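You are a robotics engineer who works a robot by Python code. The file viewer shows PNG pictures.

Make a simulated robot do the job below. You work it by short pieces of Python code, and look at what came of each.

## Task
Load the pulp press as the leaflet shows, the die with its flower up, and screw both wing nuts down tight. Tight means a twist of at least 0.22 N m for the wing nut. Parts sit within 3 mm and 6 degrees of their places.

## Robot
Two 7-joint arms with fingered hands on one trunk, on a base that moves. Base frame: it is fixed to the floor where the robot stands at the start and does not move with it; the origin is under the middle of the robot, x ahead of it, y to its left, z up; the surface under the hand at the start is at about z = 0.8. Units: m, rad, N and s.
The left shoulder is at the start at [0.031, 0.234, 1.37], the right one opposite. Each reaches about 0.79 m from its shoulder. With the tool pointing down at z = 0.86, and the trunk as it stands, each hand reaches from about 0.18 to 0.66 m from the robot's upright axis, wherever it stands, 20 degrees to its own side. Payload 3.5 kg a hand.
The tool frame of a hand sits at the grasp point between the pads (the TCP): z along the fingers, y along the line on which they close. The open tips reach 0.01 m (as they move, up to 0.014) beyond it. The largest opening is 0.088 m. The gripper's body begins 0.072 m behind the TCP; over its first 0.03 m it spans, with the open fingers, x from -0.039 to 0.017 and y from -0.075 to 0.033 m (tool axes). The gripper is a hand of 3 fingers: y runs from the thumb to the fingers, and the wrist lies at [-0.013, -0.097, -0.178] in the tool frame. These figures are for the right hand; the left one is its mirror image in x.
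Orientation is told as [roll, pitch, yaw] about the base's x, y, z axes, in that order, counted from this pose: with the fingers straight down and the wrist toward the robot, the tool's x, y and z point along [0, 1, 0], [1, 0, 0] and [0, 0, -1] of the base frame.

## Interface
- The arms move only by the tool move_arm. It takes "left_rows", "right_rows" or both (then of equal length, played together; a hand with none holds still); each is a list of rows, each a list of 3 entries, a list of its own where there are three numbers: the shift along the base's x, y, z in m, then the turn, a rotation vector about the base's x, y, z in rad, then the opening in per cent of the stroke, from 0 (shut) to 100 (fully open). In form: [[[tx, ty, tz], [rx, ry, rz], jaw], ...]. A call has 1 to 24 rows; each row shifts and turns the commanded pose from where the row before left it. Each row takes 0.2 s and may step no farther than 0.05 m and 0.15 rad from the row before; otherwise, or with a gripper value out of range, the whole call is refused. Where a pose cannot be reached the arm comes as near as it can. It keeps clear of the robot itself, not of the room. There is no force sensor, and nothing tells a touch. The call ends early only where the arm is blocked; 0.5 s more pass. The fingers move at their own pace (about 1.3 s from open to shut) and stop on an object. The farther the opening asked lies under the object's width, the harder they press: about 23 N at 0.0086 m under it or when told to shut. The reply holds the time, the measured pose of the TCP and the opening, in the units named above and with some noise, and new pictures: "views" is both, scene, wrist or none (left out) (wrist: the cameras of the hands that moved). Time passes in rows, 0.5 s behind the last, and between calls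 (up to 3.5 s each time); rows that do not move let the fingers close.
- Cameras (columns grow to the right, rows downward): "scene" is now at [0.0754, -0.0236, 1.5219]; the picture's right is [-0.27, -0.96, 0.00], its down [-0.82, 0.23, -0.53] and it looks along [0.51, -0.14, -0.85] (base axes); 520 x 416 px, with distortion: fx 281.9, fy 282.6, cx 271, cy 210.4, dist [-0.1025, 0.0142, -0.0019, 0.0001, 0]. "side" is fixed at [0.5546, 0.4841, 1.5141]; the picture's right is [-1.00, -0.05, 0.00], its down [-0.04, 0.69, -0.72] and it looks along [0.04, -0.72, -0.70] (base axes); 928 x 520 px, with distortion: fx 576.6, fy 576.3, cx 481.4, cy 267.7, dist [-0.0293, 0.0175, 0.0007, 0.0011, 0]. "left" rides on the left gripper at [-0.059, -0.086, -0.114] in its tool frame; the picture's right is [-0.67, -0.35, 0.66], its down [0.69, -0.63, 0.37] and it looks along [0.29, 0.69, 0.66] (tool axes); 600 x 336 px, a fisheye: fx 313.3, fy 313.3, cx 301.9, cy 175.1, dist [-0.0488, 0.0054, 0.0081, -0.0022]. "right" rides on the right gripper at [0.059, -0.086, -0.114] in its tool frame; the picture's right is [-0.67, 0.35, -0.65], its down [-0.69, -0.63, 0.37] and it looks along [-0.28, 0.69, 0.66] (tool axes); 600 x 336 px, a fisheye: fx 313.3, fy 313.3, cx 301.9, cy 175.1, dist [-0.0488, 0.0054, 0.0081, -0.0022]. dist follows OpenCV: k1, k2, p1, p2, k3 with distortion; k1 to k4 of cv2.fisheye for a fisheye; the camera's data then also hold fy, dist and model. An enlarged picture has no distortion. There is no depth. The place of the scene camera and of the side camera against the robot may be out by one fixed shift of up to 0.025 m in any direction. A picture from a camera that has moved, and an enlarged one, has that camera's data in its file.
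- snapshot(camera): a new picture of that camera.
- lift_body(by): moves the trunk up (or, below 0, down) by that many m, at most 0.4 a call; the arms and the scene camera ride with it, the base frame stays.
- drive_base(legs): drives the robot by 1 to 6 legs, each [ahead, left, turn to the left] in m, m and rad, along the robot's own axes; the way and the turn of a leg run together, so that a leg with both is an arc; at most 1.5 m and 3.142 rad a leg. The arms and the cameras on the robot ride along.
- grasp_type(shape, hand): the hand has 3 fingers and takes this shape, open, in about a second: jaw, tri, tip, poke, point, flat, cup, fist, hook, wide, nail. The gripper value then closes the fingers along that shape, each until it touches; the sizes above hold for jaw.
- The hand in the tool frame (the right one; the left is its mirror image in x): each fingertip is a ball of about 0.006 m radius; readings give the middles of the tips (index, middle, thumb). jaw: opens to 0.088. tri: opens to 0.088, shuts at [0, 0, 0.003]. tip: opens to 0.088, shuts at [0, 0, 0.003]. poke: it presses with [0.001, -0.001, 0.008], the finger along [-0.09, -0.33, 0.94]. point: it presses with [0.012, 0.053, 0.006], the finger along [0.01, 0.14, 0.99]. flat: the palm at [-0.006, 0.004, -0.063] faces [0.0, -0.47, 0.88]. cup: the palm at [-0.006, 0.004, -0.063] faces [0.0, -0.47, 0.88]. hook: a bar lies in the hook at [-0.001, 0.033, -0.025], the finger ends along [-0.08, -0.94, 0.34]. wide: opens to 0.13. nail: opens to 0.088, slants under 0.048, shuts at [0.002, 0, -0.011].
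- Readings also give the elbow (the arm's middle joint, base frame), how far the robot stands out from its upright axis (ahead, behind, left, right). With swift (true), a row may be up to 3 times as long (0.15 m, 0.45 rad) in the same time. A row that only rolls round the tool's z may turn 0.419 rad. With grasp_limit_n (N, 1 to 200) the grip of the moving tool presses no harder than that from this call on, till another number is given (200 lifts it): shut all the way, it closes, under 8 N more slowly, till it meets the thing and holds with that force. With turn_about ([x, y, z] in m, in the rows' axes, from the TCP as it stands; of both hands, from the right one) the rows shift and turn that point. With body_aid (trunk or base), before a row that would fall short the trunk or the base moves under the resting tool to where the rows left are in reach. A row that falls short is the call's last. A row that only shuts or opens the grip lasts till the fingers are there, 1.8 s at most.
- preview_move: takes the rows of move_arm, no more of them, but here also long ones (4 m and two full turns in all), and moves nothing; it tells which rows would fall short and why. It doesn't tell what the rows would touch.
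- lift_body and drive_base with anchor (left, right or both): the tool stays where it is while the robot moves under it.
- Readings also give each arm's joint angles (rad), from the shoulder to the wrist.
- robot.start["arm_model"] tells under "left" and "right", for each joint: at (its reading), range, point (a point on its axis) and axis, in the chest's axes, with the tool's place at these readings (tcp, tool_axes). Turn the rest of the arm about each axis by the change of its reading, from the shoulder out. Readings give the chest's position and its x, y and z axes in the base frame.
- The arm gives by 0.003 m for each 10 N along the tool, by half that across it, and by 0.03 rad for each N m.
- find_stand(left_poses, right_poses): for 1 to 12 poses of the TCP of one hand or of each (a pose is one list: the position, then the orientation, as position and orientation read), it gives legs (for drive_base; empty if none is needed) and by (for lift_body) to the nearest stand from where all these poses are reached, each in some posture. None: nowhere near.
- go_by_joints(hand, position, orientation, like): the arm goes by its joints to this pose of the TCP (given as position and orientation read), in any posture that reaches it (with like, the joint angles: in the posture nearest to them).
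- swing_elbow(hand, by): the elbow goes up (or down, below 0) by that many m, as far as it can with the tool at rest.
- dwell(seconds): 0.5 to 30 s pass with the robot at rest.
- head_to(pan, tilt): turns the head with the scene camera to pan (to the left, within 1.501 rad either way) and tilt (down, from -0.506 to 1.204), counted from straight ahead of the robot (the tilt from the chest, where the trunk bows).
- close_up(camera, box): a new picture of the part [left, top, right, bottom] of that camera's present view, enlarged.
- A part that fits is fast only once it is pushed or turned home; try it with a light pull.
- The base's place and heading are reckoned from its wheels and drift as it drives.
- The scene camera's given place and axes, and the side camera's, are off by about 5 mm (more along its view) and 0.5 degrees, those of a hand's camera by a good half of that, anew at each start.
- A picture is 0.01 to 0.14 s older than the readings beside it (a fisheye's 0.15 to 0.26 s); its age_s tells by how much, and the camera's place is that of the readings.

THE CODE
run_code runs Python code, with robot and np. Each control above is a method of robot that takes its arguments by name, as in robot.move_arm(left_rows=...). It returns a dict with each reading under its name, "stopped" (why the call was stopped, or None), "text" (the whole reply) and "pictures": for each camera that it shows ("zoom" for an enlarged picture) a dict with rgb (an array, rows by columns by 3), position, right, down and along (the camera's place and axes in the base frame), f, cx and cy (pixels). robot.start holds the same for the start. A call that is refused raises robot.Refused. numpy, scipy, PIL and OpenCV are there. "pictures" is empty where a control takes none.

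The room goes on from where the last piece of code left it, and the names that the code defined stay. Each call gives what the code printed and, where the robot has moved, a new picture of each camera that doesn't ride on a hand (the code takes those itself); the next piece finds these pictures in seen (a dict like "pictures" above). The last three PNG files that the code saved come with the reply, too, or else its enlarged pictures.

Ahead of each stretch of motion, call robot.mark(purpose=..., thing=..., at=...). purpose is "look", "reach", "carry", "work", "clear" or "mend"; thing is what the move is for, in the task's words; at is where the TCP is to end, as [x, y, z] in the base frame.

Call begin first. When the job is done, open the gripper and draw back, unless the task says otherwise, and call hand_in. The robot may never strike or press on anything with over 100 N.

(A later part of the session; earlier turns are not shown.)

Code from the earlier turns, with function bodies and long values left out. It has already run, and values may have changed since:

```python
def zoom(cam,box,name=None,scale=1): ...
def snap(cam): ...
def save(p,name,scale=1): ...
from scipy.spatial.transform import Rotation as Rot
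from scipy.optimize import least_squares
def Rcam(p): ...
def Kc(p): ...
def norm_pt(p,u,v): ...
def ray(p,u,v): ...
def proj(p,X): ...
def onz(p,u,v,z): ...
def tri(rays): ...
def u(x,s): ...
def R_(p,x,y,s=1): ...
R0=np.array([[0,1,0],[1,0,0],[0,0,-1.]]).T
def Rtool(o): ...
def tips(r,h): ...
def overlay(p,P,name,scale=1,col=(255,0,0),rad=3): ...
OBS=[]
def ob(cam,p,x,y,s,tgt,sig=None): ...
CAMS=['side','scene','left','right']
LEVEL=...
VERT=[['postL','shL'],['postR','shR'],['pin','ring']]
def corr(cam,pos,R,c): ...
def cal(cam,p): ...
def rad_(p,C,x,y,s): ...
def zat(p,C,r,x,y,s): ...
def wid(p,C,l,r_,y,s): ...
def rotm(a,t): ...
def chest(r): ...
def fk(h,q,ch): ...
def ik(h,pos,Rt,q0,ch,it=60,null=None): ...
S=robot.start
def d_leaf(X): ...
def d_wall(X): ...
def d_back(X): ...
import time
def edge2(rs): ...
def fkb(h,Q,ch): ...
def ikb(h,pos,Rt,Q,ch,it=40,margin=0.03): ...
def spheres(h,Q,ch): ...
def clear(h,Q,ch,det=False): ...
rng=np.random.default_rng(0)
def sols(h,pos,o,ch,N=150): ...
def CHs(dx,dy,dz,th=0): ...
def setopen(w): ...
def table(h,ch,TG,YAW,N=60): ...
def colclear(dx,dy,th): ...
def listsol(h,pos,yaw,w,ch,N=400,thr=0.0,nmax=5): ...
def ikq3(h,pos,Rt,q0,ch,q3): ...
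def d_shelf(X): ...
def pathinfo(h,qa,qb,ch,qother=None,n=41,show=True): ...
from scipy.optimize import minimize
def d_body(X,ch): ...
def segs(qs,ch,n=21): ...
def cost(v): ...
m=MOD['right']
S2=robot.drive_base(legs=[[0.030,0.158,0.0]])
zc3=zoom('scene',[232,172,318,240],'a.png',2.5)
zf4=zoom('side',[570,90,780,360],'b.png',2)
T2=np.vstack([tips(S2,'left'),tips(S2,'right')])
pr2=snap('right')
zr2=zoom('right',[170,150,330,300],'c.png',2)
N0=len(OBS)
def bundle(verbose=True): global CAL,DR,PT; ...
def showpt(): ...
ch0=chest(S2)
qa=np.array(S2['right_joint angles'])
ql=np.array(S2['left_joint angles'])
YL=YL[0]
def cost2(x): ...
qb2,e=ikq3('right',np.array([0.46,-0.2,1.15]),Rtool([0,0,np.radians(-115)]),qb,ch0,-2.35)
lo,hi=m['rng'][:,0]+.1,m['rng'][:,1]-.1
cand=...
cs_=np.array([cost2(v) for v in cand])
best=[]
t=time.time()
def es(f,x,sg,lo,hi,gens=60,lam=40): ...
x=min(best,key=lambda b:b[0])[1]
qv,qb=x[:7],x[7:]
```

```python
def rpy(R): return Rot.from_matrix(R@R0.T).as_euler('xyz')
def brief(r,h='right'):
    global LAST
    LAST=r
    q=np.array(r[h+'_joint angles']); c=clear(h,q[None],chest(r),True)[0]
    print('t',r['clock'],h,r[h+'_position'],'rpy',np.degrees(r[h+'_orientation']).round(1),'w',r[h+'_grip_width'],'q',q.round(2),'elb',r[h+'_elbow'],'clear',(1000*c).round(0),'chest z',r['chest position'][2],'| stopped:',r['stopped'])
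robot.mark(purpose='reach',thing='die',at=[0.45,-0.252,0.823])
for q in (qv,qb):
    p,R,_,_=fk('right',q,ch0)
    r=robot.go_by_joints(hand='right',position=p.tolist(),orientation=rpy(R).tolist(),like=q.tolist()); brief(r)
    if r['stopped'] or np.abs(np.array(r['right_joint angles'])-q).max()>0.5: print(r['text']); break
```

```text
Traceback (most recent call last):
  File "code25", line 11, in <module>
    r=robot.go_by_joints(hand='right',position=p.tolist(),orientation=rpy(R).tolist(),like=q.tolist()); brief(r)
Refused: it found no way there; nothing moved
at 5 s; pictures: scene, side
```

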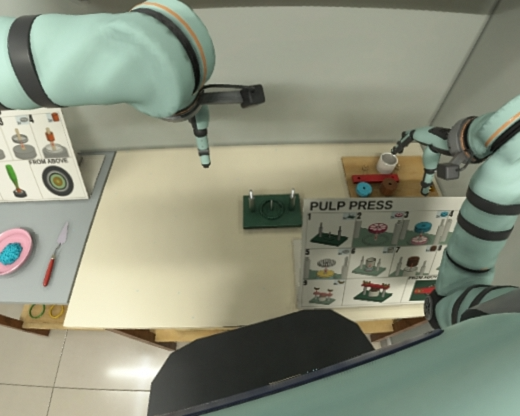

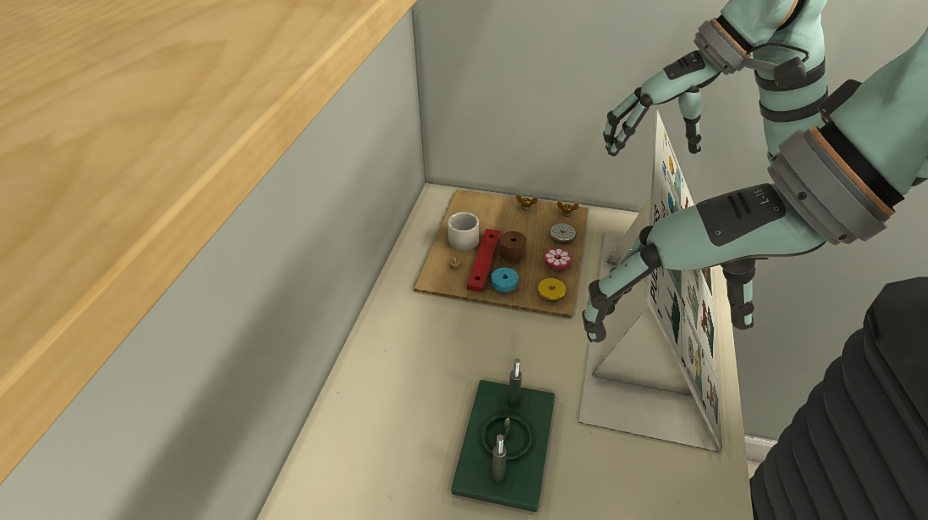

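```python
def selfd(Q,ch,h='right'):
    p,R,P,A=fkb(h,Q,ch); c=p+R@(np.array([0.059,-0.09,-0.12])*([1,1,1] if h=='right' else [-1,1,1])); a,b=P[:,4],P[:,5]
    t=np.clip(((c-a)*(b-a)).sum(1)/((b-a)**2).sum(1),0,1); return np.linalg.norm(c-a-t[:,None]*(b-a),axis=1)
Q=qa+(qv-qa)*np.linspace(0,1,11)[:,None]; print(selfd(Q,ch0)); Q=qv+(qb-qv)*np.linspace(0,1,11)[:,None]; print(selfd(Q,ch0))
for q6 in (1.5,2,2.5,2.86):
    Q=np.tile(qa,(13,1)); Q[:,5]=q6; Q[:,6]=np.linspace(-3,3,13); print(q6,(1000*selfd(Q,ch0)).round(0))
pc=np.array(S2['right_position']); Rc=Rtool(S2['right_orientation'])
for q in (qv,qb):
    p,R,_,_=fk('right',q,ch0); print(p,rpy(R))
    print(robot.preview_move(right_rows=[[(p-pc).tolist(),Rot.from_matrix(R@Rc.T).as_rotvec().tolist(),100]])['text'])
```

```text
[0.0751 0.0704 0.0652 0.0596 0.0537 0.0476 0.0416 0.036  0.0311 0.0276 0.0262]
[0.0262 0.0302 0.043  0.0577 0.0711 0.0818 0.089  0.0922 0.0924 0.0924 0.0924]
1.5 [92. 92. 92. 92. 92. 92. 92. 89. 79. 72. 78. 89. 92.]
2 [92. 92. 92. 92. 92. 92. 89. 73. 51. 48. 68. 87. 92.]
2.5 [92. 92. 92. 92. 92. 89. 72. 42. 20. 45. 74. 90. 92.]
2.86 [92. 92. 92. 92. 91. 77. 50. 15. 27. 61. 83. 92. 92.]
[ 0.5037 -0.1453  1.2291] [ 1.672  -0.5093  0.2976]
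right hand would fall short: row 1 (row 1: joint 5, 6 at its end (1 is at the shoulder); short by 0.115 m and 1.239 rad; another posture of the arm reaches the last pose; with body_aid the robot looks for a place from which the rows are in reach)
right fingertips at the last pose, as now bent (base frame): [[0.541, -0.134, 1.259], [0.548, -0.129, 1.247], [0.461, -0.159, 1.206]]
[ 0.3941 -0.1678  1.156 ] [-0.0286  0.0477 -2.0231]
right hand would fall short: row 1 (row 1: joint 4, 6, 7 at its end (1 is at the shoulder); short by 0.038 m and 1.379 rad; another posture of the arm reaches the last pose; with body_aid the robot looks for a place from which the rows are in reach)
right fingertips at the last pose, as now bent (base frame): [[0.377, -0.215, 1.153], [0.363, -0.21, 1.152], [0.415, -0.124, 1.159]]
at 5 s; pictures: scene, side
```

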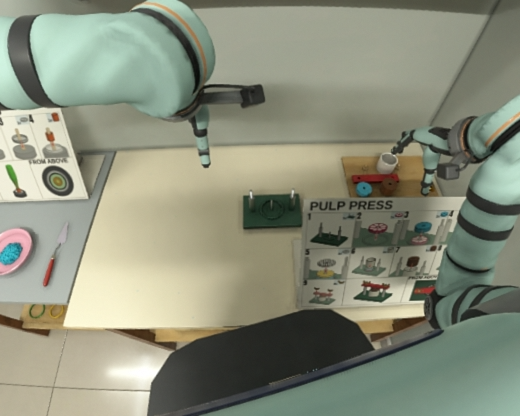

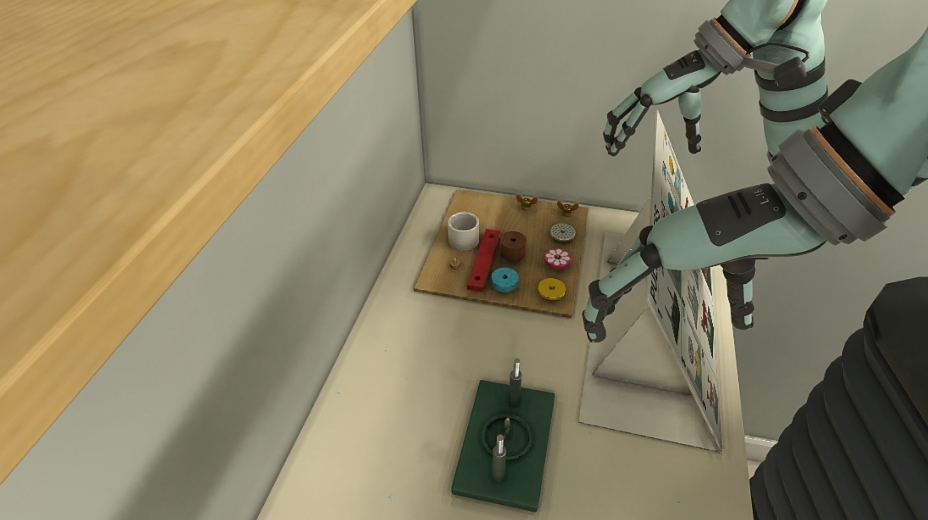

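```python
def allQ(qs,n): return np.concatenate([a+(b-a)*np.linspace(0,1,n)[:,None] for a,b in zip(qs[:-1],qs[1:])])
def cost3(x):
    qs=[qa]+list(x.reshape(-1,7)); w=qs[-1]
    env,bod,oth,dev,sink,L=segs(qs,ch0,21); sd=selfd(allQ(qs,15),ch0)
    p,R,_,_=fk('right',w,ch0); ang=np.linalg.norm(Rot.from_matrix(R@Rtool([0,0,np.radians(-115)]).T).as_rotvec())
    return L+0.05*sum(np.linalg.norm(b-a) for a,b in zip(qs[:-1],qs[1:]))+np.linalg.norm(p-[0.46,-0.24,0.95])+0.3*ang+0.5*abs(w[2]+2.35)+30*(np.maximum(0.05-env.min(),0)+np.maximum(0.02-bod.min(),0)+np.maximum(0.08-oth.min(),0)+np.maximum(0.075-sd.min(),0))+20*(np.maximum(dev-0.175,0).sum()+np.maximum(sink-0.025,0).sum())
t=time.time()
cand=[]
for _ in range(3000):
    v=np.clip(qa+(qb-qa)*rng.uniform(0.2,0.9)+rng.normal(0,1,7)*[.5,.5,.8,.6,1.2,1,1.2],lo,hi); v[5]=rng.uniform(0.3,1.8); v[6]=rng.uniform(1.2,2.6); cand.append(np.r_[v,qb])
cs_=np.array([cost3(v) for v in cand]); best=[]
for i in np.argsort(cs_)[:4]:
    f,x=es(cost3,cand[i],0.2,np.r_[lo,lo],np.r_[hi,hi]); best.append((f,x))
    env,bod,oth,dev,sink,L=segs([qa,x[:7],x[7:]],ch0,41); print(round(f,3),x.round(2),env.min().round(3),bod.min().round(3),oth.min().round(3),dev,sink,round(L,2),selfd(allQ([qa,x[:7],x[7:]],30),ch0).min())
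x=min(best,key=lambda b:b[0])[1]; qv,qb=x[:7],x[7:]; print(time.time()-t)
pathinfo('right',qa,qv,ch0,ql,41); print(); pathinfo('right',qv,qb,ch0,ql,41)
```

```text
1.734 [ 0.67  1.34 -1.95  2.31  0.72  1.43  2.75  2.02  1.29 -2.36  2.13 -1.45  1.43 -0.66] 0.05 0.029 0.098 [0.1597 0.148 ] [0.    0.019] 0.89 0.07441857898158145
1.6 [ 1.04  1.26 -1.93  1.15  0.91  1.4   2.79  2.05  1.54 -2.35  1.95 -1.55  1.47 -0.94] 0.05 0.102 0.128 [0.1059 0.0953] [0.0025 0.0242] 0.74 0.07452503043065148
1.728 [ 0.84  1.38 -1.98  2.29  0.74  1.46  2.68  2.07  0.93 -2.36  2.08 -1.35  1.35 -0.45] 0.05 0.022 0.086 [0.1678 0.1744] [0.     0.0162] 0.91 0.07404244236840524
1.601 [ 0.92  1.3  -1.73  1.13  0.72  1.47  2.77  2.05  1.7  -2.35  1.95 -1.45  1.36 -0.93] 0.055 0.102 0.15 [0.095  0.0814] [0.0044 0.0207] 0.7 0.07446833025212282
84.74524545669556
[ 0.367 -0.118  1.137] elb [ 0.126 -0.115  1.068] z [-0. -0. -1.] cl [ 74. 230. 342.] shelf 200 dev 0 other 208
[ 0.413 -0.125  1.134] elb [ 0.158 -0.134  1.083] z [-0.04 -0.25 -0.97] cl [ 65. 217. 296.] shelf 169 dev 13 other 185
[ 0.455 -0.133  1.141] elb [ 0.186 -0.151  1.102] z [-0.04 -0.52 -0.85] cl [ 86. 204. 254.] shelf 140 dev 18 other 160
[ 0.492 -0.143  1.158] elb [ 0.211 -0.167  1.125] z [-0.   -0.78 -0.62] cl [ 77. 192. 215.] shelf 126 dev 18 other 132
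[ 0.525 -0.148  1.185] elb [ 0.231 -0.183  1.15 ] z [ 0.05 -0.95 -0.29] cl [ 71. 180. 182.] shelf 123 dev 31 other 131
[ 0.552 -0.147  1.217] elb [ 0.247 -0.199  1.177] z [ 0.12 -0.99  0.1 ] cl [ 69. 167. 157.] shelf 125 dev 59 other 160
[ 0.573 -0.137  1.243] elb [ 0.258 -0.215  1.205] z [ 0.17 -0.85  0.5 ] cl [ 63. 153. 140.] shelf 98 dev 87 other 200
[ 0.588 -0.125  1.254] elb [ 0.264 -0.231  1.235] z [ 0.21 -0.55  0.81] cl [ 53. 138. 130.] shelf 92 dev 104 other 258
[ 0.598 -0.123  1.245] elb [ 0.264 -0.246  1.266] z [ 0.26 -0.14  0.96] cl [ 56. 123. 123.] shelf 99 dev 100 other 269
[ 0.602 -0.145  1.216] elb [ 0.259 -0.262  1.297] z [0.33 0.28 0.9 ] cl [ 69. 107. 117.] shelf 115 dev 66 other 269
[ 0.597 -0.2    1.179] elb [ 0.248 -0.277  1.327] z [0.43 0.61 0.66] cl [ 84.  77. 115.] shelf 141 dev 0 other 268

[ 0.597 -0.2    1.179] elb [ 0.248 -0.277  1.327] z [0.43 0.61 0.66] cl [ 84.  77. 115.] shelf 141 dev 0 other 268
[ 0.567 -0.135  1.189] elb [ 0.252 -0.275  1.348] z [0.12 0.89 0.43] cl [108.  85. 146.] shelf 113 dev 54 other 267
[ 0.525 -0.089  1.187] elb [ 0.253 -0.275  1.369] z [-0.19  0.98  0.1 ] cl [131.  92. 179.] shelf 102 dev 85 other 266
[ 0.482 -0.064  1.177] elb [ 0.253 -0.274  1.389] z [-0.39  0.88 -0.27] cl [120.  94. 224.] shelf 110 dev 95 other 261
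[ 0.444 -0.058  1.162] elb [ 0.25  -0.273  1.409] z [-0.43  0.67 -0.61] cl [ 87.  94. 238.] shelf 93 dev 88 other 239
[ 0.418 -0.066  1.148] elb [ 0.245 -0.273  1.427] z [-0.31  0.45 -0.84] cl [ 73.  94. 242.] shelf 77 dev 73 other 230
[ 0.403 -0.082  1.138] elb [ 0.239 -0.273  1.444] z [-0.09  0.31 -0.95] cl [ 79.  93. 248.] shelf 64 dev 59 other 232
[ 0.398 -0.099  1.135] elb [ 0.231 -0.273  1.46 ] z [ 0.12  0.29 -0.95] cl [ 63.  91. 257.] shelf 54 dev 45 other 258
[ 0.399 -0.114  1.139] elb [ 0.221 -0.273  1.473] z [ 0.25  0.36 -0.9 ] cl [ 54.  89. 269.] shelf 52 dev 31 other 265
[ 0.401 -0.127  1.147] elb [ 0.211 -0.274  1.485] z [ 0.24  0.47 -0.85] cl [ 51.  86. 256.] shelf 59 dev 16 other 266
[ 0.404 -0.138  1.159] elb [ 0.199 -0.276  1.496] z [ 0.11  0.53 -0.84] cl [ 64.  83. 251.] shelf 59 dev 0 other 266
at 5 s; pictures: none, as the robot has not moved
```

```python
x=best[3][1]; qv,qb=x[:7],x[7:]
pathinfo('right',qa,qv,ch0,ql,21); print(); pathinfo('right',qv,qb,ch0,ql,21)
robot.mark(purpose='reach',thing='die',at=[0.45,-0.252,0.823])
for q in (qv,qb):
    p,R,_,_=fk('right',q,ch0)
    r=robot.go_by_joints(hand='right',position=p.tolist(),orientation=rpy(R).tolist(),like=q.tolist()); brief(r)
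    if r['stopped'] or np.abs(np.array(r['right_joint angles'])-q).max()>0.3: print(r['text']); break
```

```text
[ 0.367 -0.118  1.137] elb [ 0.126 -0.115  1.068] z [-0. -0. -1.] cl [ 74. 230. 342.] shelf 200 dev 0 other 208
[ 0.447 -0.154  1.139] elb [ 0.179 -0.155  1.101] z [-0.08 -0.53 -0.85] cl [ 82. 199. 256.] shelf 142 dev 21 other 174
[ 0.51  -0.187  1.19 ] elb [ 0.219 -0.191  1.146] z [-0.05 -0.96 -0.29] cl [ 71. 170. 190.] shelf 120 dev 15 other 153
[ 0.553 -0.178  1.261] elb [ 0.243 -0.225  1.2  ] z [ 0.02 -0.86  0.51] cl [ 65. 140. 152.] shelf 75 dev 72 other 225
[ 0.577 -0.148  1.271] elb [ 0.247 -0.257  1.258] z [ 0.11 -0.14  0.98] cl [ 60. 109. 138.] shelf 79 dev 91 other 272
[ 0.576 -0.201  1.196] elb [ 0.231 -0.286  1.317] z [0.31 0.65 0.69] cl [ 82.  63. 133.] shelf 128 dev 0 other 269

[ 0.576 -0.201  1.196] elb [ 0.231 -0.286  1.317] z [0.31 0.65 0.69] cl [ 82.  63. 133.] shelf 128 dev 0 other 269
[ 0.513 -0.106  1.198] elb [ 0.236 -0.287  1.364] z [-0.22  0.97  0.06] cl [136.  74. 187.] shelf 99 dev 75 other 267
[ 0.447 -0.085  1.169] elb [ 0.229 -0.288  1.407] z [-0.36  0.67 -0.65] cl [ 96.  76. 242.] shelf 89 dev 73 other 261
[ 0.415 -0.112  1.146] elb [ 0.212 -0.29   1.442] z [ 0.02  0.31 -0.95] cl [ 90.  72. 256.] shelf 60 dev 43 other 254
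[ 0.411 -0.139  1.148] elb [ 0.188 -0.293  1.467] z [ 0.39  0.38 -0.84] cl [ 59.  64. 280.] shelf 59 dev 20 other 265
[ 0.407 -0.15   1.165] elb [ 0.161 -0.298  1.48 ] z [ 0.27  0.62 -0.73] cl [ 64.  55. 259.] shelf 60 dev 0 other 266
Traceback (most recent call last):
  File "code28", line 7, in <module>
    r=robot.go_by_joints(hand='right',position=p.tolist(),orientation=rpy(R).tolist(),like=q.tolist()); brief(r)
Refused: it found no way there; nothing moved
at 5 s; pictures: scene, side
```

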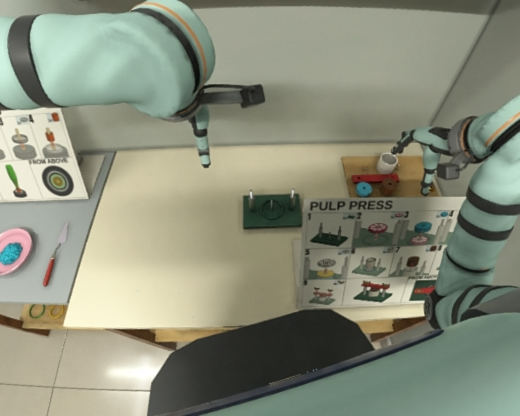

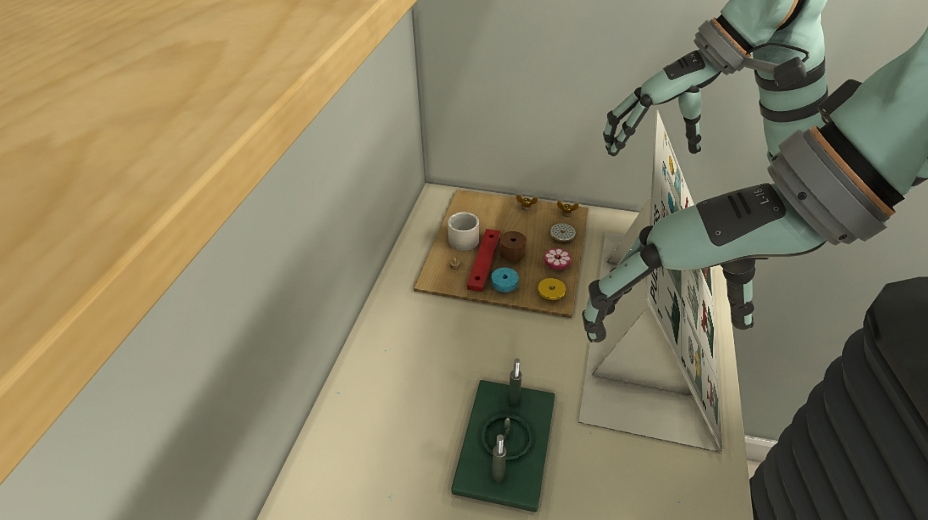

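```python
def gbj(q,ch,h='right'):
    p,R,_,_=fk(h,q,ch)
    return robot.go_by_joints(hand=h,position=p.tolist(),orientation=rpy(R).tolist(),like=np.array(q).tolist())
for s in (0.85,0.7,0.5,0.3):
    q=qa+(qv-qa)*s
    try:
        r=gbj(q,ch0); print(s,q.round(2)); brief(r); print(r['text']); break
    except robot.Refused as e: print(s,e)
```

```text
0.85 it found no way there; nothing moved
0.7 it found no way there; nothing moved
0.5 [ 0.53  0.77 -0.63  1.82  1.51  2.17  2.27]
t 8.6 right [0.5332, -0.1893, 1.2283] rpy [-96.5 -11.3   0.5] w 0.0877 q [ 0.83  1.   -1.09  1.85  1.49  2.66  2.19] elb [0.27, -0.2411, 1.2603] clear [ 95. 130. 168.] chest z 1.3497 | stopped: None
clock: 8.6
left_position: [0.4315, 0.2307, 1.2181]
left_orientation: [0.003, 0.002, 0.059]
left_grip_width: 0.0876
left_shape: jaw
left_fingertips: [[-0.0049, 0.049, 0.0029], [0.0092, 0.0504, 0.0023], [-0.0005, -0.0495, 0.0008]]
left_joint angles: [1.642, 0.679, -1.328, 2.075, 1.702, -1.932, 2.375]
left_elbow: [0.3285, 0.5233, 1.4209]
right_position: [0.5332, -0.1893, 1.2283]
right_orientation: [-1.684, -0.197, 0.008]
right_grip_width: 0.0877
right_shape: jaw
right_fingertips: [[0.0053, 0.049, 0.0021], [-0.0088, 0.0494, 0.0035], [0.0007, -0.0497, 0.0005]]
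right_joint angles: [0.831, 0.998, -1.091, 1.85, 1.487, 2.665, 2.189]
right_elbow: [0.27, -0.2411, 1.2603]
trunk travel left (down, up): [-0.423, 0.032]
robot x, y, heading: [0.0268, 0.2004, 0.058]
stands out: [0.547, 0.249, 0.363, 0.52]
chest position: [0.003, 0.194, 1.3497]
chest axes: [[0.9982, 0.0594, -0.0056], [-0.0594, 0.9982, 0.0008], [0.0057, -0.0005, 1.0]]
head pan, tilt: [-0.271, 1.007]
at 9 s; pictures: scene, side
```

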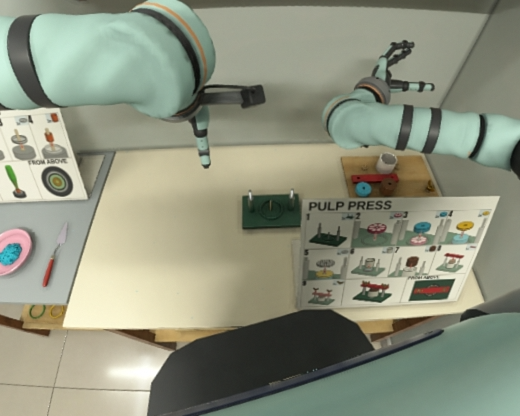

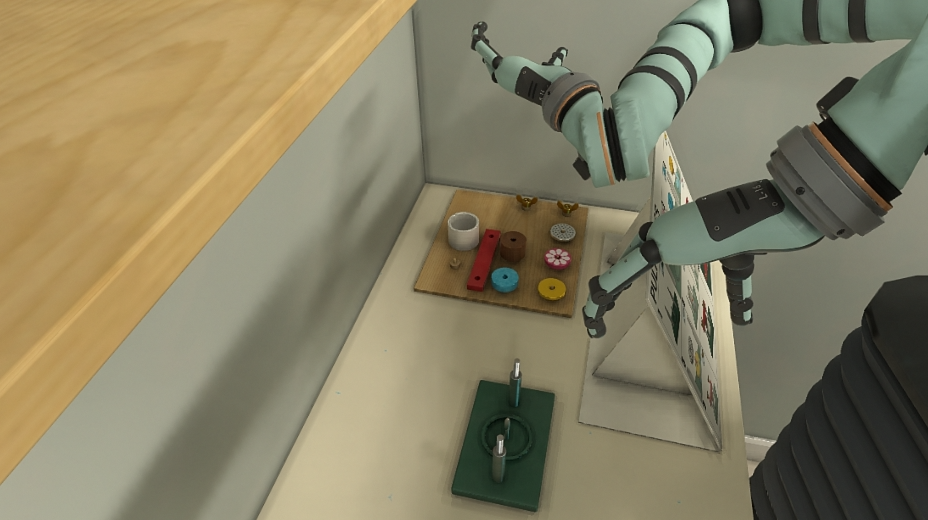

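```python
ch0=chest(r); qa=np.array(r['right_joint angles']); S3=r
def cost4(x):
    qs=[qa]+list(x.reshape(-1,7)); w=qs[-1]; Q=allQ(qs,15)
    env,bod,oth,dev,sink,L=segs(qs,ch0,15); sd=selfd(Q,ch0); _,RR,P,_=fkb('right',Q,ch0)
    rot=np.linalg.norm(Rot.from_matrix(RR[1:]@RR[:-1].transpose(0,2,1)).as_rotvec(),axis=1).sum()
    p,R,_,_=fk('right',w,ch0); ang=np.linalg.norm(Rot.from_matrix(R@Rtool([0,0,np.radians(-115)]).T).as_rotvec())
    return 0.5*L+0.2*(rot+1.5*ang)+0.03*sum(np.linalg.norm(b-a) for a,b in zip(qs[:-1],qs[1:]))+np.linalg.norm(p-[0.46,-0.22,1.10])+0.3*abs(w[2]+2.2)+30*(np.maximum(0.055-env.min(),0)+np.maximum(0.02-bod.min(),0)+np.maximum(0.08-oth.min(),0)+np.maximum(0.08-sd.min(),0))+2*np.maximum(0.7-Q[:,5].min(),0)+2*np.maximum(Q[:,6].max()-2.6,0)
qe,e=ikq3('right',np.array([0.46,-0.22,1.10]),Rtool([0,0,np.radians(-115)]),qb,ch0,-2.2); print(qe)
cand=[]
for _ in range(1500):
    v=np.clip(qa+(qe-qa)*0.3+rng.normal(0,1,7)*[.3,.3,.4,.5,.8,1,1],lo,hi); v[5]=rng.uniform(0.7,1.5); v[6]=rng.uniform(1.3,2.3)
    w=np.clip(qa+(qe-qa)*0.7+rng.normal(0,1,7)*[.3,.3,.4,.5,.8,1,1],lo,hi); w[5]=rng.uniform(0.7,1.4); w[6]=rng.uniform(-0.5,0.5)
    cand.append(np.r_[v,w,qe])
cs_=np.array([cost4(v) for v in cand]); best=[]
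for i in np.argsort(cs_)[:3]:
    f,x=es(cost4,cand[i],0.15,np.r_[lo,lo,lo],np.r_[hi,hi,hi],gens=70); best.append((f,x)); print(round(f,3)); print(x.reshape(-1,7).round(2))
x=min(best,key=lambda b:b[0])[1]; QS=[qa]+list(x.reshape(-1,7))
for a,b in zip(QS[:-1],QS[1:]): pathinfo('right',a,b,ch0,ql,17); print()
def rows_from(poses,p0,Rs,jaw,dmax=0.045,amax=0.145):
    # resample a dense list of (p,R) into rows
    P=np.array([p0]+[a for a,b in poses]); RR=Rot.from_matrix([Rs]+[b for a,b in poses])
    ds=np.maximum(np.linalg.norm(np.diff(P,axis=0),axis=1)/dmax,(RR[1:]*RR[:-1].inv()).magnitude()/amax)+1e-9
    s=np.r_[0,np.cumsum(ds)]; n=int(np.ceil(s[-1])); t=np.linspace(0,s[-1],n+1)
    from scipy.spatial.transform import Slerp
    Pi=np.stack([np.interp(t,s,P[:,k]) for k in range(3)],1); Ri=Slerp(s,RR)(np.clip(t,0,s[-1]))
    return [[(Pi[i+1]-Pi[i]).tolist(),(Ri[i+1]*Ri[i].inv()).as_rotvec().tolist(),jaw] for i in range(n)]
from scipy.ndimage import gaussian_filter1d
Qd=allQ(QS,30); Qd=np.r_[np.tile(Qd[0],(15,1)),Qd,np.tile(Qd[-1],(15,1))]; Qd=gaussian_filter1d(Qd,4,axis=0)
pp,RR,_,_=fkb('right',Qd,ch0); print(selfd(Qd,ch0).min(),clear('right',Qd,ch0).min())
CMD={'right':(np.array(S3['right_position']),Rtool(S3['right_orientation'])),'left':(np.array(S3['left_position']),Rtool(S3['left_orientation']))}
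rows=rows_from(list(zip(pp[8:],RR[8:])),*CMD['right'],100); print(len(rows))
def merge(rows,k):
    out=[]
    for i in range(0,len(rows),k):
        g=rows[i:i+k]; R=Rot.identity()
        for a in g: R=Rot.from_rotvec(a[1])*R
        out.append([np.sum([a[0] for a in g],0).tolist(),R.as_rotvec().tolist(),g[-1][2]])
    return out
print(robot.preview_move(right_rows=merge(rows,int(np.ceil(len(rows)/24))))['text'])
```

```text
[ 1.7291  1.2211 -2.2     1.677  -2.0848  1.7622 -0.9463]
2.153
[[ 0.66  1.25 -1.2   1.53  1.37  1.19  2.39]
 [ 1.11  1.13 -1.6   1.02 -0.58  1.44  0.4 ]
 [ 1.64  1.13 -2.21  1.52 -1.99  1.67 -0.95]]
2.138
[[ 1.13  1.16 -2.07  1.    0.98  1.54  2.43]
 [ 1.1   1.28 -1.49  1.19 -0.86  1.21  1.57]
 [ 1.69  1.18 -2.19  1.67 -2.07  1.72 -0.86]]
2.172
[[ 1.07  1.18 -1.8   1.45  1.41  1.33  2.38]
 [ 1.4   1.22 -1.96  1.22 -0.71  1.25  0.42]
 [ 1.67  1.12 -2.21  1.58 -1.99  1.66 -0.89]]
[ 0.533 -0.189  1.23 ] elb [ 0.273 -0.241  1.257] z [-0.01 -0.99  0.11] cl [ 95. 130. 168.] shelf 107 dev 0 other 174
[ 0.558 -0.196  1.267] elb [ 0.277 -0.244  1.273] z [-0.   -0.78  0.63] cl [ 83. 127. 144.] shelf 72 dev 43 other 249
[ 0.581 -0.18   1.279] elb [ 0.278 -0.249  1.289] z [ 0.05 -0.3   0.95] cl [ 80. 123. 125.] shelf 68 dev 63 other 265
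[ 0.602 -0.169  1.252] elb [ 0.278 -0.254  1.306] z [0.16 0.28 0.95] cl [ 89. 118. 106.] shelf 89 dev 51 other 266
[ 0.617 -0.196  1.197] elb [ 0.275 -0.26   1.323] z [0.29 0.75 0.59] cl [110.  93.  88.] shelf 131 dev 0 other 266

[ 0.617 -0.196  1.197] elb [ 0.275 -0.26   1.323] z [0.29 0.75 0.59] cl [110.  93.  88.] shelf 131 dev 0 other 266
[ 0.578 -0.123  1.172] elb [ 0.272 -0.264  1.328] z [-0.03  0.97  0.24] cl [126.  95. 127.] shelf 115 dev 55 other 267
[ 0.535 -0.089  1.135] elb [ 0.268 -0.268  1.334] z [-0.31  0.92 -0.22] cl [138.  97. 166.] shelf 120 dev 72 other 267
[ 0.511 -0.097  1.095] elb [ 0.264 -0.272  1.34 ] z [-0.4   0.62 -0.67] cl [110.  98. 193.] shelf 102 dev 50 other 268
[ 0.519 -0.139  1.068] elb [ 0.26  -0.276  1.347] z [-0.22  0.19 -0.96] cl [141.  93. 185.] shelf 76 dev 0 other 268

[ 0.519 -0.139  1.068] elb [ 0.26  -0.276  1.347] z [-0.22  0.19 -0.96] cl [141.  93. 185.] shelf 76 dev 0 other 268
[ 0.492 -0.148  1.047] elb [ 0.274 -0.264  1.367] z [ 0.03 -0.13 -0.99] cl [101. 107. 190.] shelf 67 dev 28 other 266
[ 0.479 -0.166  1.045] elb [ 0.285 -0.252  1.39 ] z [ 0.27 -0.13 -0.95] cl [ 60. 121. 203.] shelf 62 dev 32 other 263
[ 0.471 -0.186  1.057] elb [ 0.293 -0.24   1.416] z [ 0.26  0.   -0.96] cl [ 63. 134. 193.] shelf 61 dev 21 other 260
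[ 0.459 -0.211  1.081] elb [ 0.296 -0.228  1.443] z [ 0.02 -0.   -1.  ] cl [ 95. 146. 192.] shelf 67 dev 0 other 259

0.08069288383843262 0.05598163725251455
56
every row is in reach
right fingertips at the last pose, as now bent (base frame): [[0.443, -0.257, 1.079], [0.43, -0.251, 1.077], [0.483, -0.166, 1.08]]
at 9 s; pictures: scene, side
```

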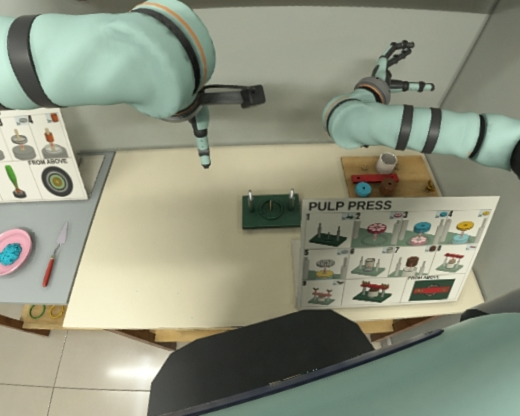

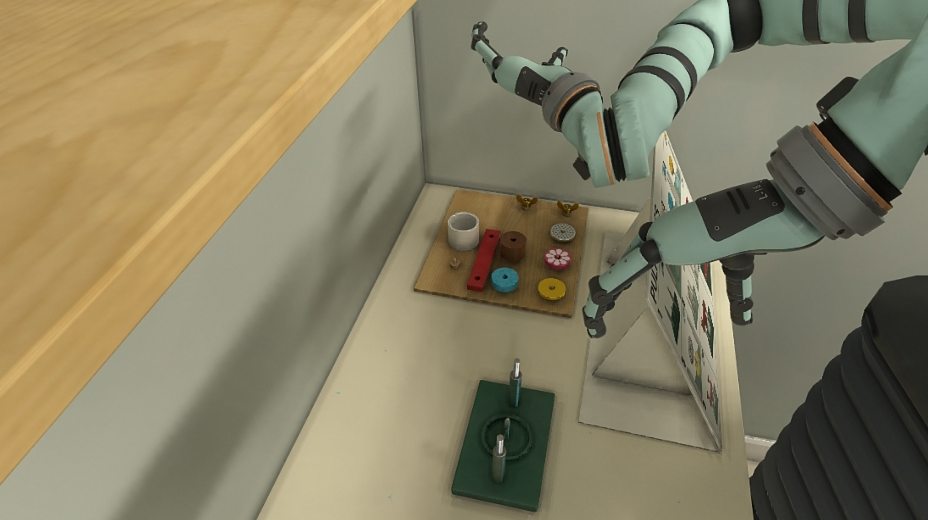

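```python
def applyrows(p,R,rows):
    out=[]
    for a in rows:
        p=p+np.array(a[0]); R=Rot.from_rotvec(a[1]).as_matrix()@R; out.append((p,R))
    return out
def predict(h,r,rows):
    ch=chest(r); q=np.array(r[h+'_joint angles']); p,R,_,_=fk(h,q,ch); Q=[]
    for a,b in applyrows(p,R,rows):
        q,e=ik(h,a,b,q,ch); Q.append(q)
    return np.array(Q)
def mv(right=None,left=None,**kw):
    a={}
    if right is not None: a['right_rows']=right
    if left is not None: a['left_rows']=left
    r=robot.move_arm(**a,**kw)
    for h,rows in (('right',right),('left',left)):
        if rows is None: continue
        if r['stopped'] or 'commanded pose is now' in r['text']:
            CMD[h]=(np.array(r[h+'_position']),Rtool(r[h+'_orientation'])); print(r['text'].split('\n')[-1])
        else: CMD[h]=applyrows(*CMD[h],rows)[-1]
        brief(r,h)
    extra=[k for k in r if k not in S and k not in('pictures',)]
    for k in extra: print(k,r[k])
    return r
p_,R_q,_,_=fk('right',np.array(S2['right_joint angles'])*0.5+0.5*np.array([0.92,1.3,-1.73,1.13,0.72,1.47,2.77]),chest(S2))
r=S3
for a,b in [(0,18),(18,38),(38,56)]:
    Qp=predict('right',r,rows[a:b]); c=clear('right',Qp,chest(r)).min(); print('pred',Qp[-1].round(2),'clear',c)
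    if c<0.035: break
    r=mv(rows[a:b])
    if r['stopped']: break
    if np.abs(np.array(r['right_joint angles'])-Qp[-1]).max()>0.45: print('posture differs'); break
```

```text
pred [ 1.11  1.19 -1.96  1.04  0.74  1.48  2.33] clear 0.07906314430653155
t 12.6 right [0.5997, -0.1516, 1.1893] rpy [118.5  19.4   1.9] w 0.0877 q [ 1.02  1.19 -1.77  1.03  0.64  1.42  2.39] elb [0.2601, -0.2712, 1.3151] clear [114.  89. 111.] chest z 1.3524 | stopped: None
right joints allow a turn about the tool's z of [0.524, -1.047]
pred [ 1.43  1.22 -2.    1.3  -0.85  1.21  0.96] clear 0.0907591317172081
t 17.0 right [0.4947, -0.1443, 1.0483] rpy [ 1.5  5.7 99.4] w 0.0873 q [ 1.46  1.22 -2.04  1.3  -0.81  1.2   0.95] elb [0.2872, -0.2485, 1.3986] clear [108. 125. 192.] chest z 1.3474 | stopped: None
right joints allow a turn about the tool's z of [1.047, -5.061]
pred [ 1.87  1.06 -2.51  1.67 -1.8   1.47 -0.78] clear 0.05371809045868492
t 21.1 right [0.4609, -0.2113, 1.0818] rpy [   0.9    0.2 -116.3] w 0.0873 q [ 1.74  1.17 -2.26  1.67 -2.02  1.68 -0.85] elb [0.2958, -0.2213, 1.4497] clear [ 94. 154. 193.] chest z 1.3477 | stopped: None
right joints allow a turn about the tool's z of [3.491, -2.269]
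at 21 s; pictures: scene, side
```

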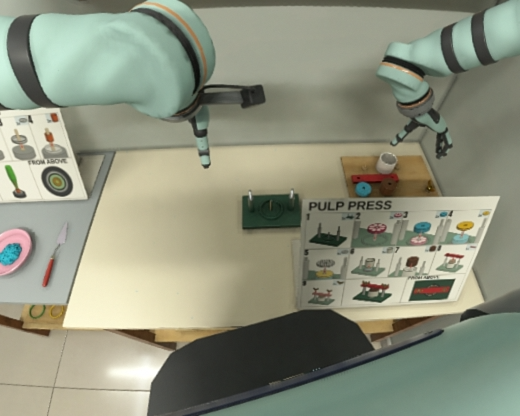

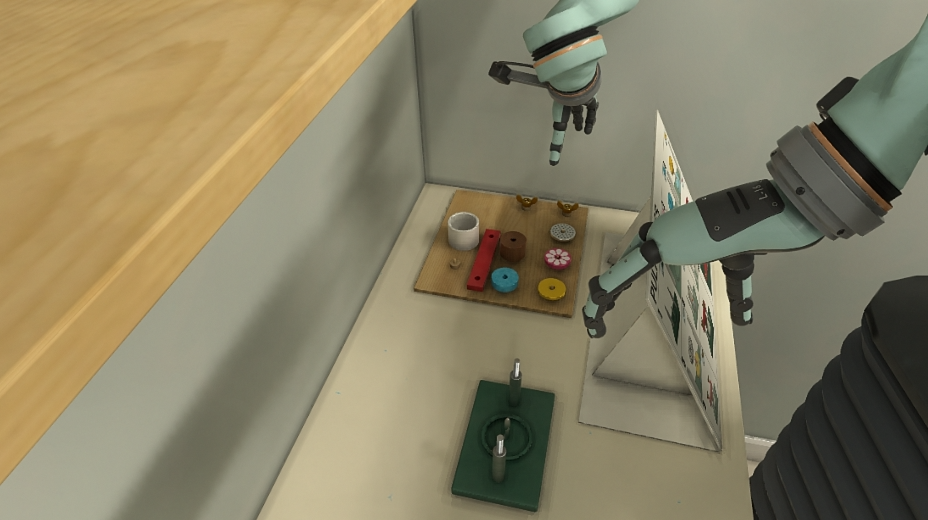

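```python
r=robot.lift_body(by=-0.1); brief(r); brief(r,'left'); print(r['chest position'],r['chest axes'],r['trunk travel left (down, up)'])
def sync(r):
    for h in ('left','right'): CMD[h]=(np.array(r[h+'_position']),Rtool(r[h+'_orientation']))
sync(r)
from scipy.spatial.transform import Slerp
def line(h,p1,R1,n,jaw,start=None):
    p0,Rs=start or CMD[h]; dr=Rot.from_matrix(R1@Rs.T).as_rotvec()
    return [[((np.array(p1)-p0)/n).tolist(),(dr/n).tolist(),jaw] for i in range(n)]
RL=Rtool(np.radians([0,-25,-25])); PL=np.array([0.43,0.32,0.90])
lrows=line('left',PL,RL,8,100); Qp=predict('left',r,lrows); pp,RR,P,_=fkb('left',Qp,chest(r)); print(Qp.round(2)); print(P[-1]); print(selfd(Qp,chest(r),'left'))
X,rr,_=spheres('left',Qp,chest(r)); print('body',(d_body(X.reshape(-1,3),chest(r)).reshape(len(Qp),-1)-rr)[:,4:].min(),'table',(X[:,:,2]-rr).min()-0.8)
print(robot.preview_move(left_rows=lrows)['text'])
pr3=snap('right'); save(pr3,'a.png',2)
```

```text
t 22.9 right [0.4591, -0.2107, 0.9823] rpy [   0.8    0.2 -116.5] w 0.0873 q [ 1.76  1.25 -2.2   1.75 -2.1   1.75 -0.84] elb [0.2964, -0.2386, 1.3447] clear [ 87. 140. 193.] chest z 1.247 | stopped: None
t 22.9 left [0.4314, 0.2307, 1.1192] rpy [-0.1  0.   3.6] w 0.0876 q [ 1.97  0.73 -1.6   2.13  1.7  -1.63  2.39] elb [0.3219, 0.5092, 1.3928] clear [163. 567. 337.] chest z 1.247 | stopped: None
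[0.0167, 0.1967, 1.247] [[0.9969, 0.0594, -0.0514], [-0.0594, 0.9982, 0.0012], [0.0514, 0.0019, 0.9987]] [-0.323, 0.132]
[[ 1.89  0.75 -1.63  2.21  1.51 -1.61  2.41]
 [ 1.8   0.78 -1.67  2.27  1.31 -1.59  2.42]
 [ 1.7   0.81 -1.72  2.31  1.09 -1.58  2.42]
 [ 1.6   0.83 -1.77  2.33  0.87 -1.54  2.4 ]
 [ 1.5   0.86 -1.83  2.32  0.63 -1.49  2.37]
 [ 1.41  0.89 -1.89  2.29  0.39 -1.41  2.35]
 [ 1.33  0.91 -1.95  2.24  0.15 -1.32  2.35]
 [ 1.26  0.92 -2.    2.16 -0.08 -1.24  2.39]]
[[0.0442 0.3726 1.2464]
 [0.06   0.437  1.2587]
 [0.1263 0.4974 1.2491]
 [0.2918 0.6236 1.2046]
 [0.306  0.5577 1.1365]
 [0.2862 0.4011 1.023 ]
 [0.3302 0.3805 0.9973]]
[0.0924 0.0924 0.0924 0.0924 0.0924 0.0924 0.0924 0.0924]
body 0.09170716221511374 table 0.07376411098946511
every row is in reach
left fingertips at the last pose, as now bent (base frame): [[0.468, 0.297, 0.919], [0.475, 0.31, 0.919], [0.389, 0.34, 0.878]]
at 23 s; pictures: scene, side, a.png
```

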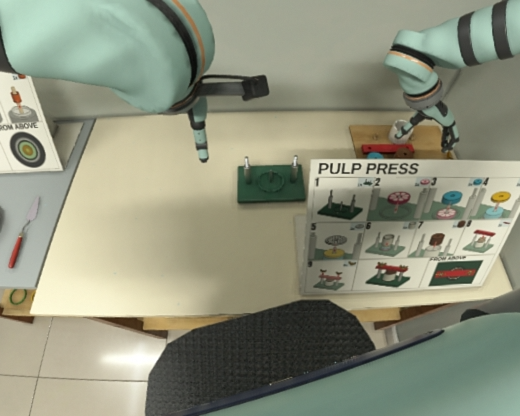

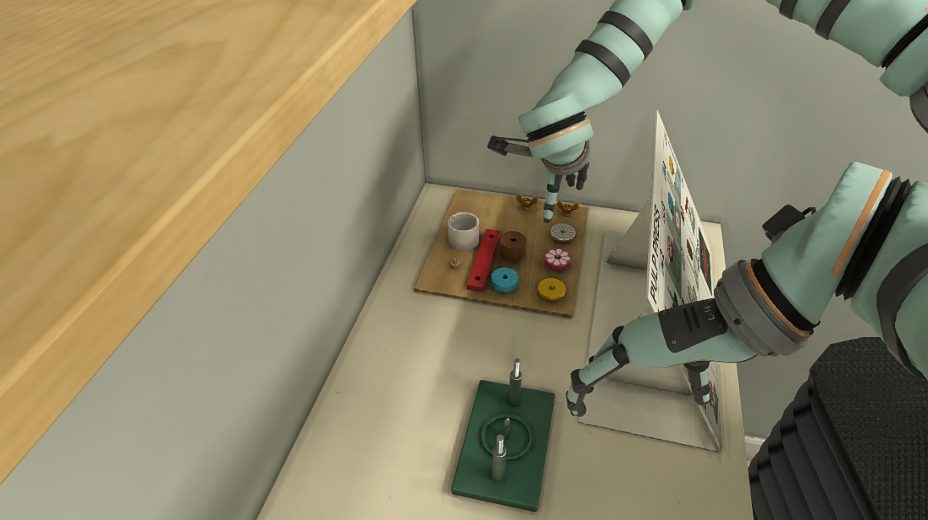

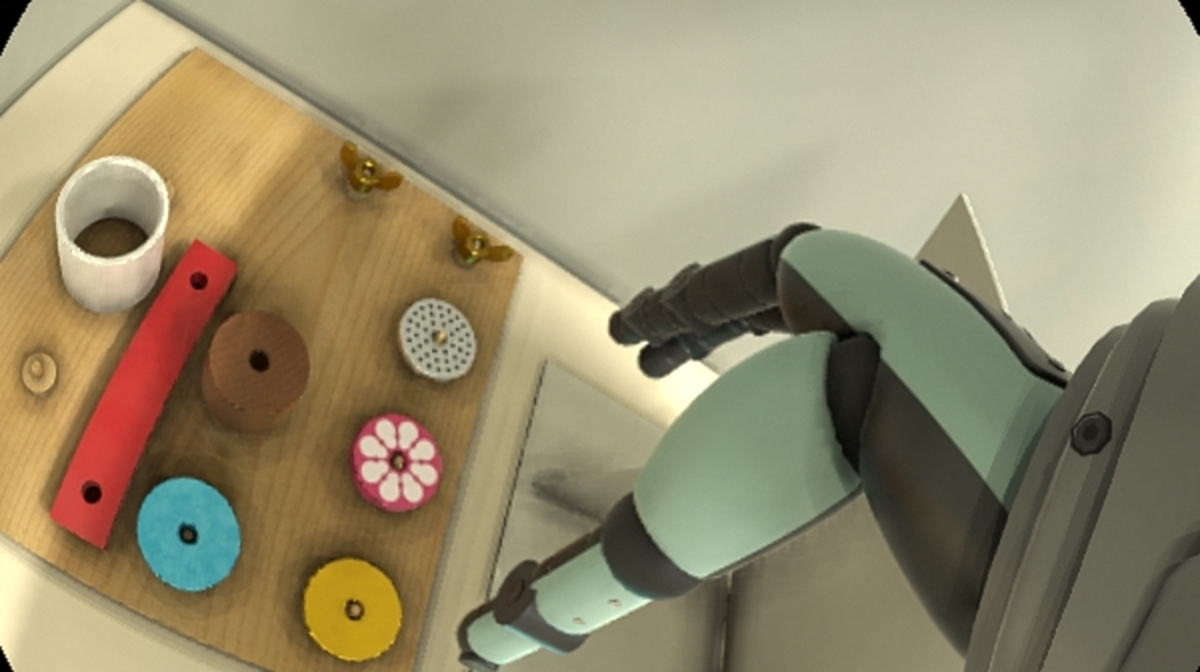

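```python
zr3=zoom('right',[140,60,280,260],'a.png',2)
zr4=zoom('right',[20,110,210,330],'b.png',2)
c3=cal('right',zr3); c4=cal('right',zr4)
for n in 'die sieve nut1 nut2 bNR w1a w1b w2a w2b brown'.split(): print(n,(proj(c3,PT[n])+.5)*2-.5)
for n in 'die yellow blue brown barL barR sleeve pegL barC1 barC2 barC3 barC4'.split(): print(n,(proj(c4,PT[n])+.5)*2-.5)
```

```text
die [573.3964 998.7614]
sieve [693.8098 666.6423]
nut1 [467.6526 196.8187]
nut2 [798.5904 416.0212]
bNR [921.0737 456.4072]
w1a [403.9124 115.398 ]
w1b [564.3286 223.4754]
w2a [754.8678 353.0833]
w2b [883.6073 437.4409]
brown [130.5951 738.7512]
die [1150.7613  514.1006]
yellow [1046.5611  782.0139]
blue [695.5209 687.8479]
brown [894.2366 363.4708]
barL [402.519  640.2525]
barR [748.5454 218.928 ]
sleeve [476.773   60.0417]
pegL [210.8303 378.3018]
barC1 [216.3593 722.6775]
barC2 [418.5289 763.0165]
barC3 [733.5169 142.4319]
barC4 [844.2516 197.9958]
at 23 s; pictures: a.png, b.png
```

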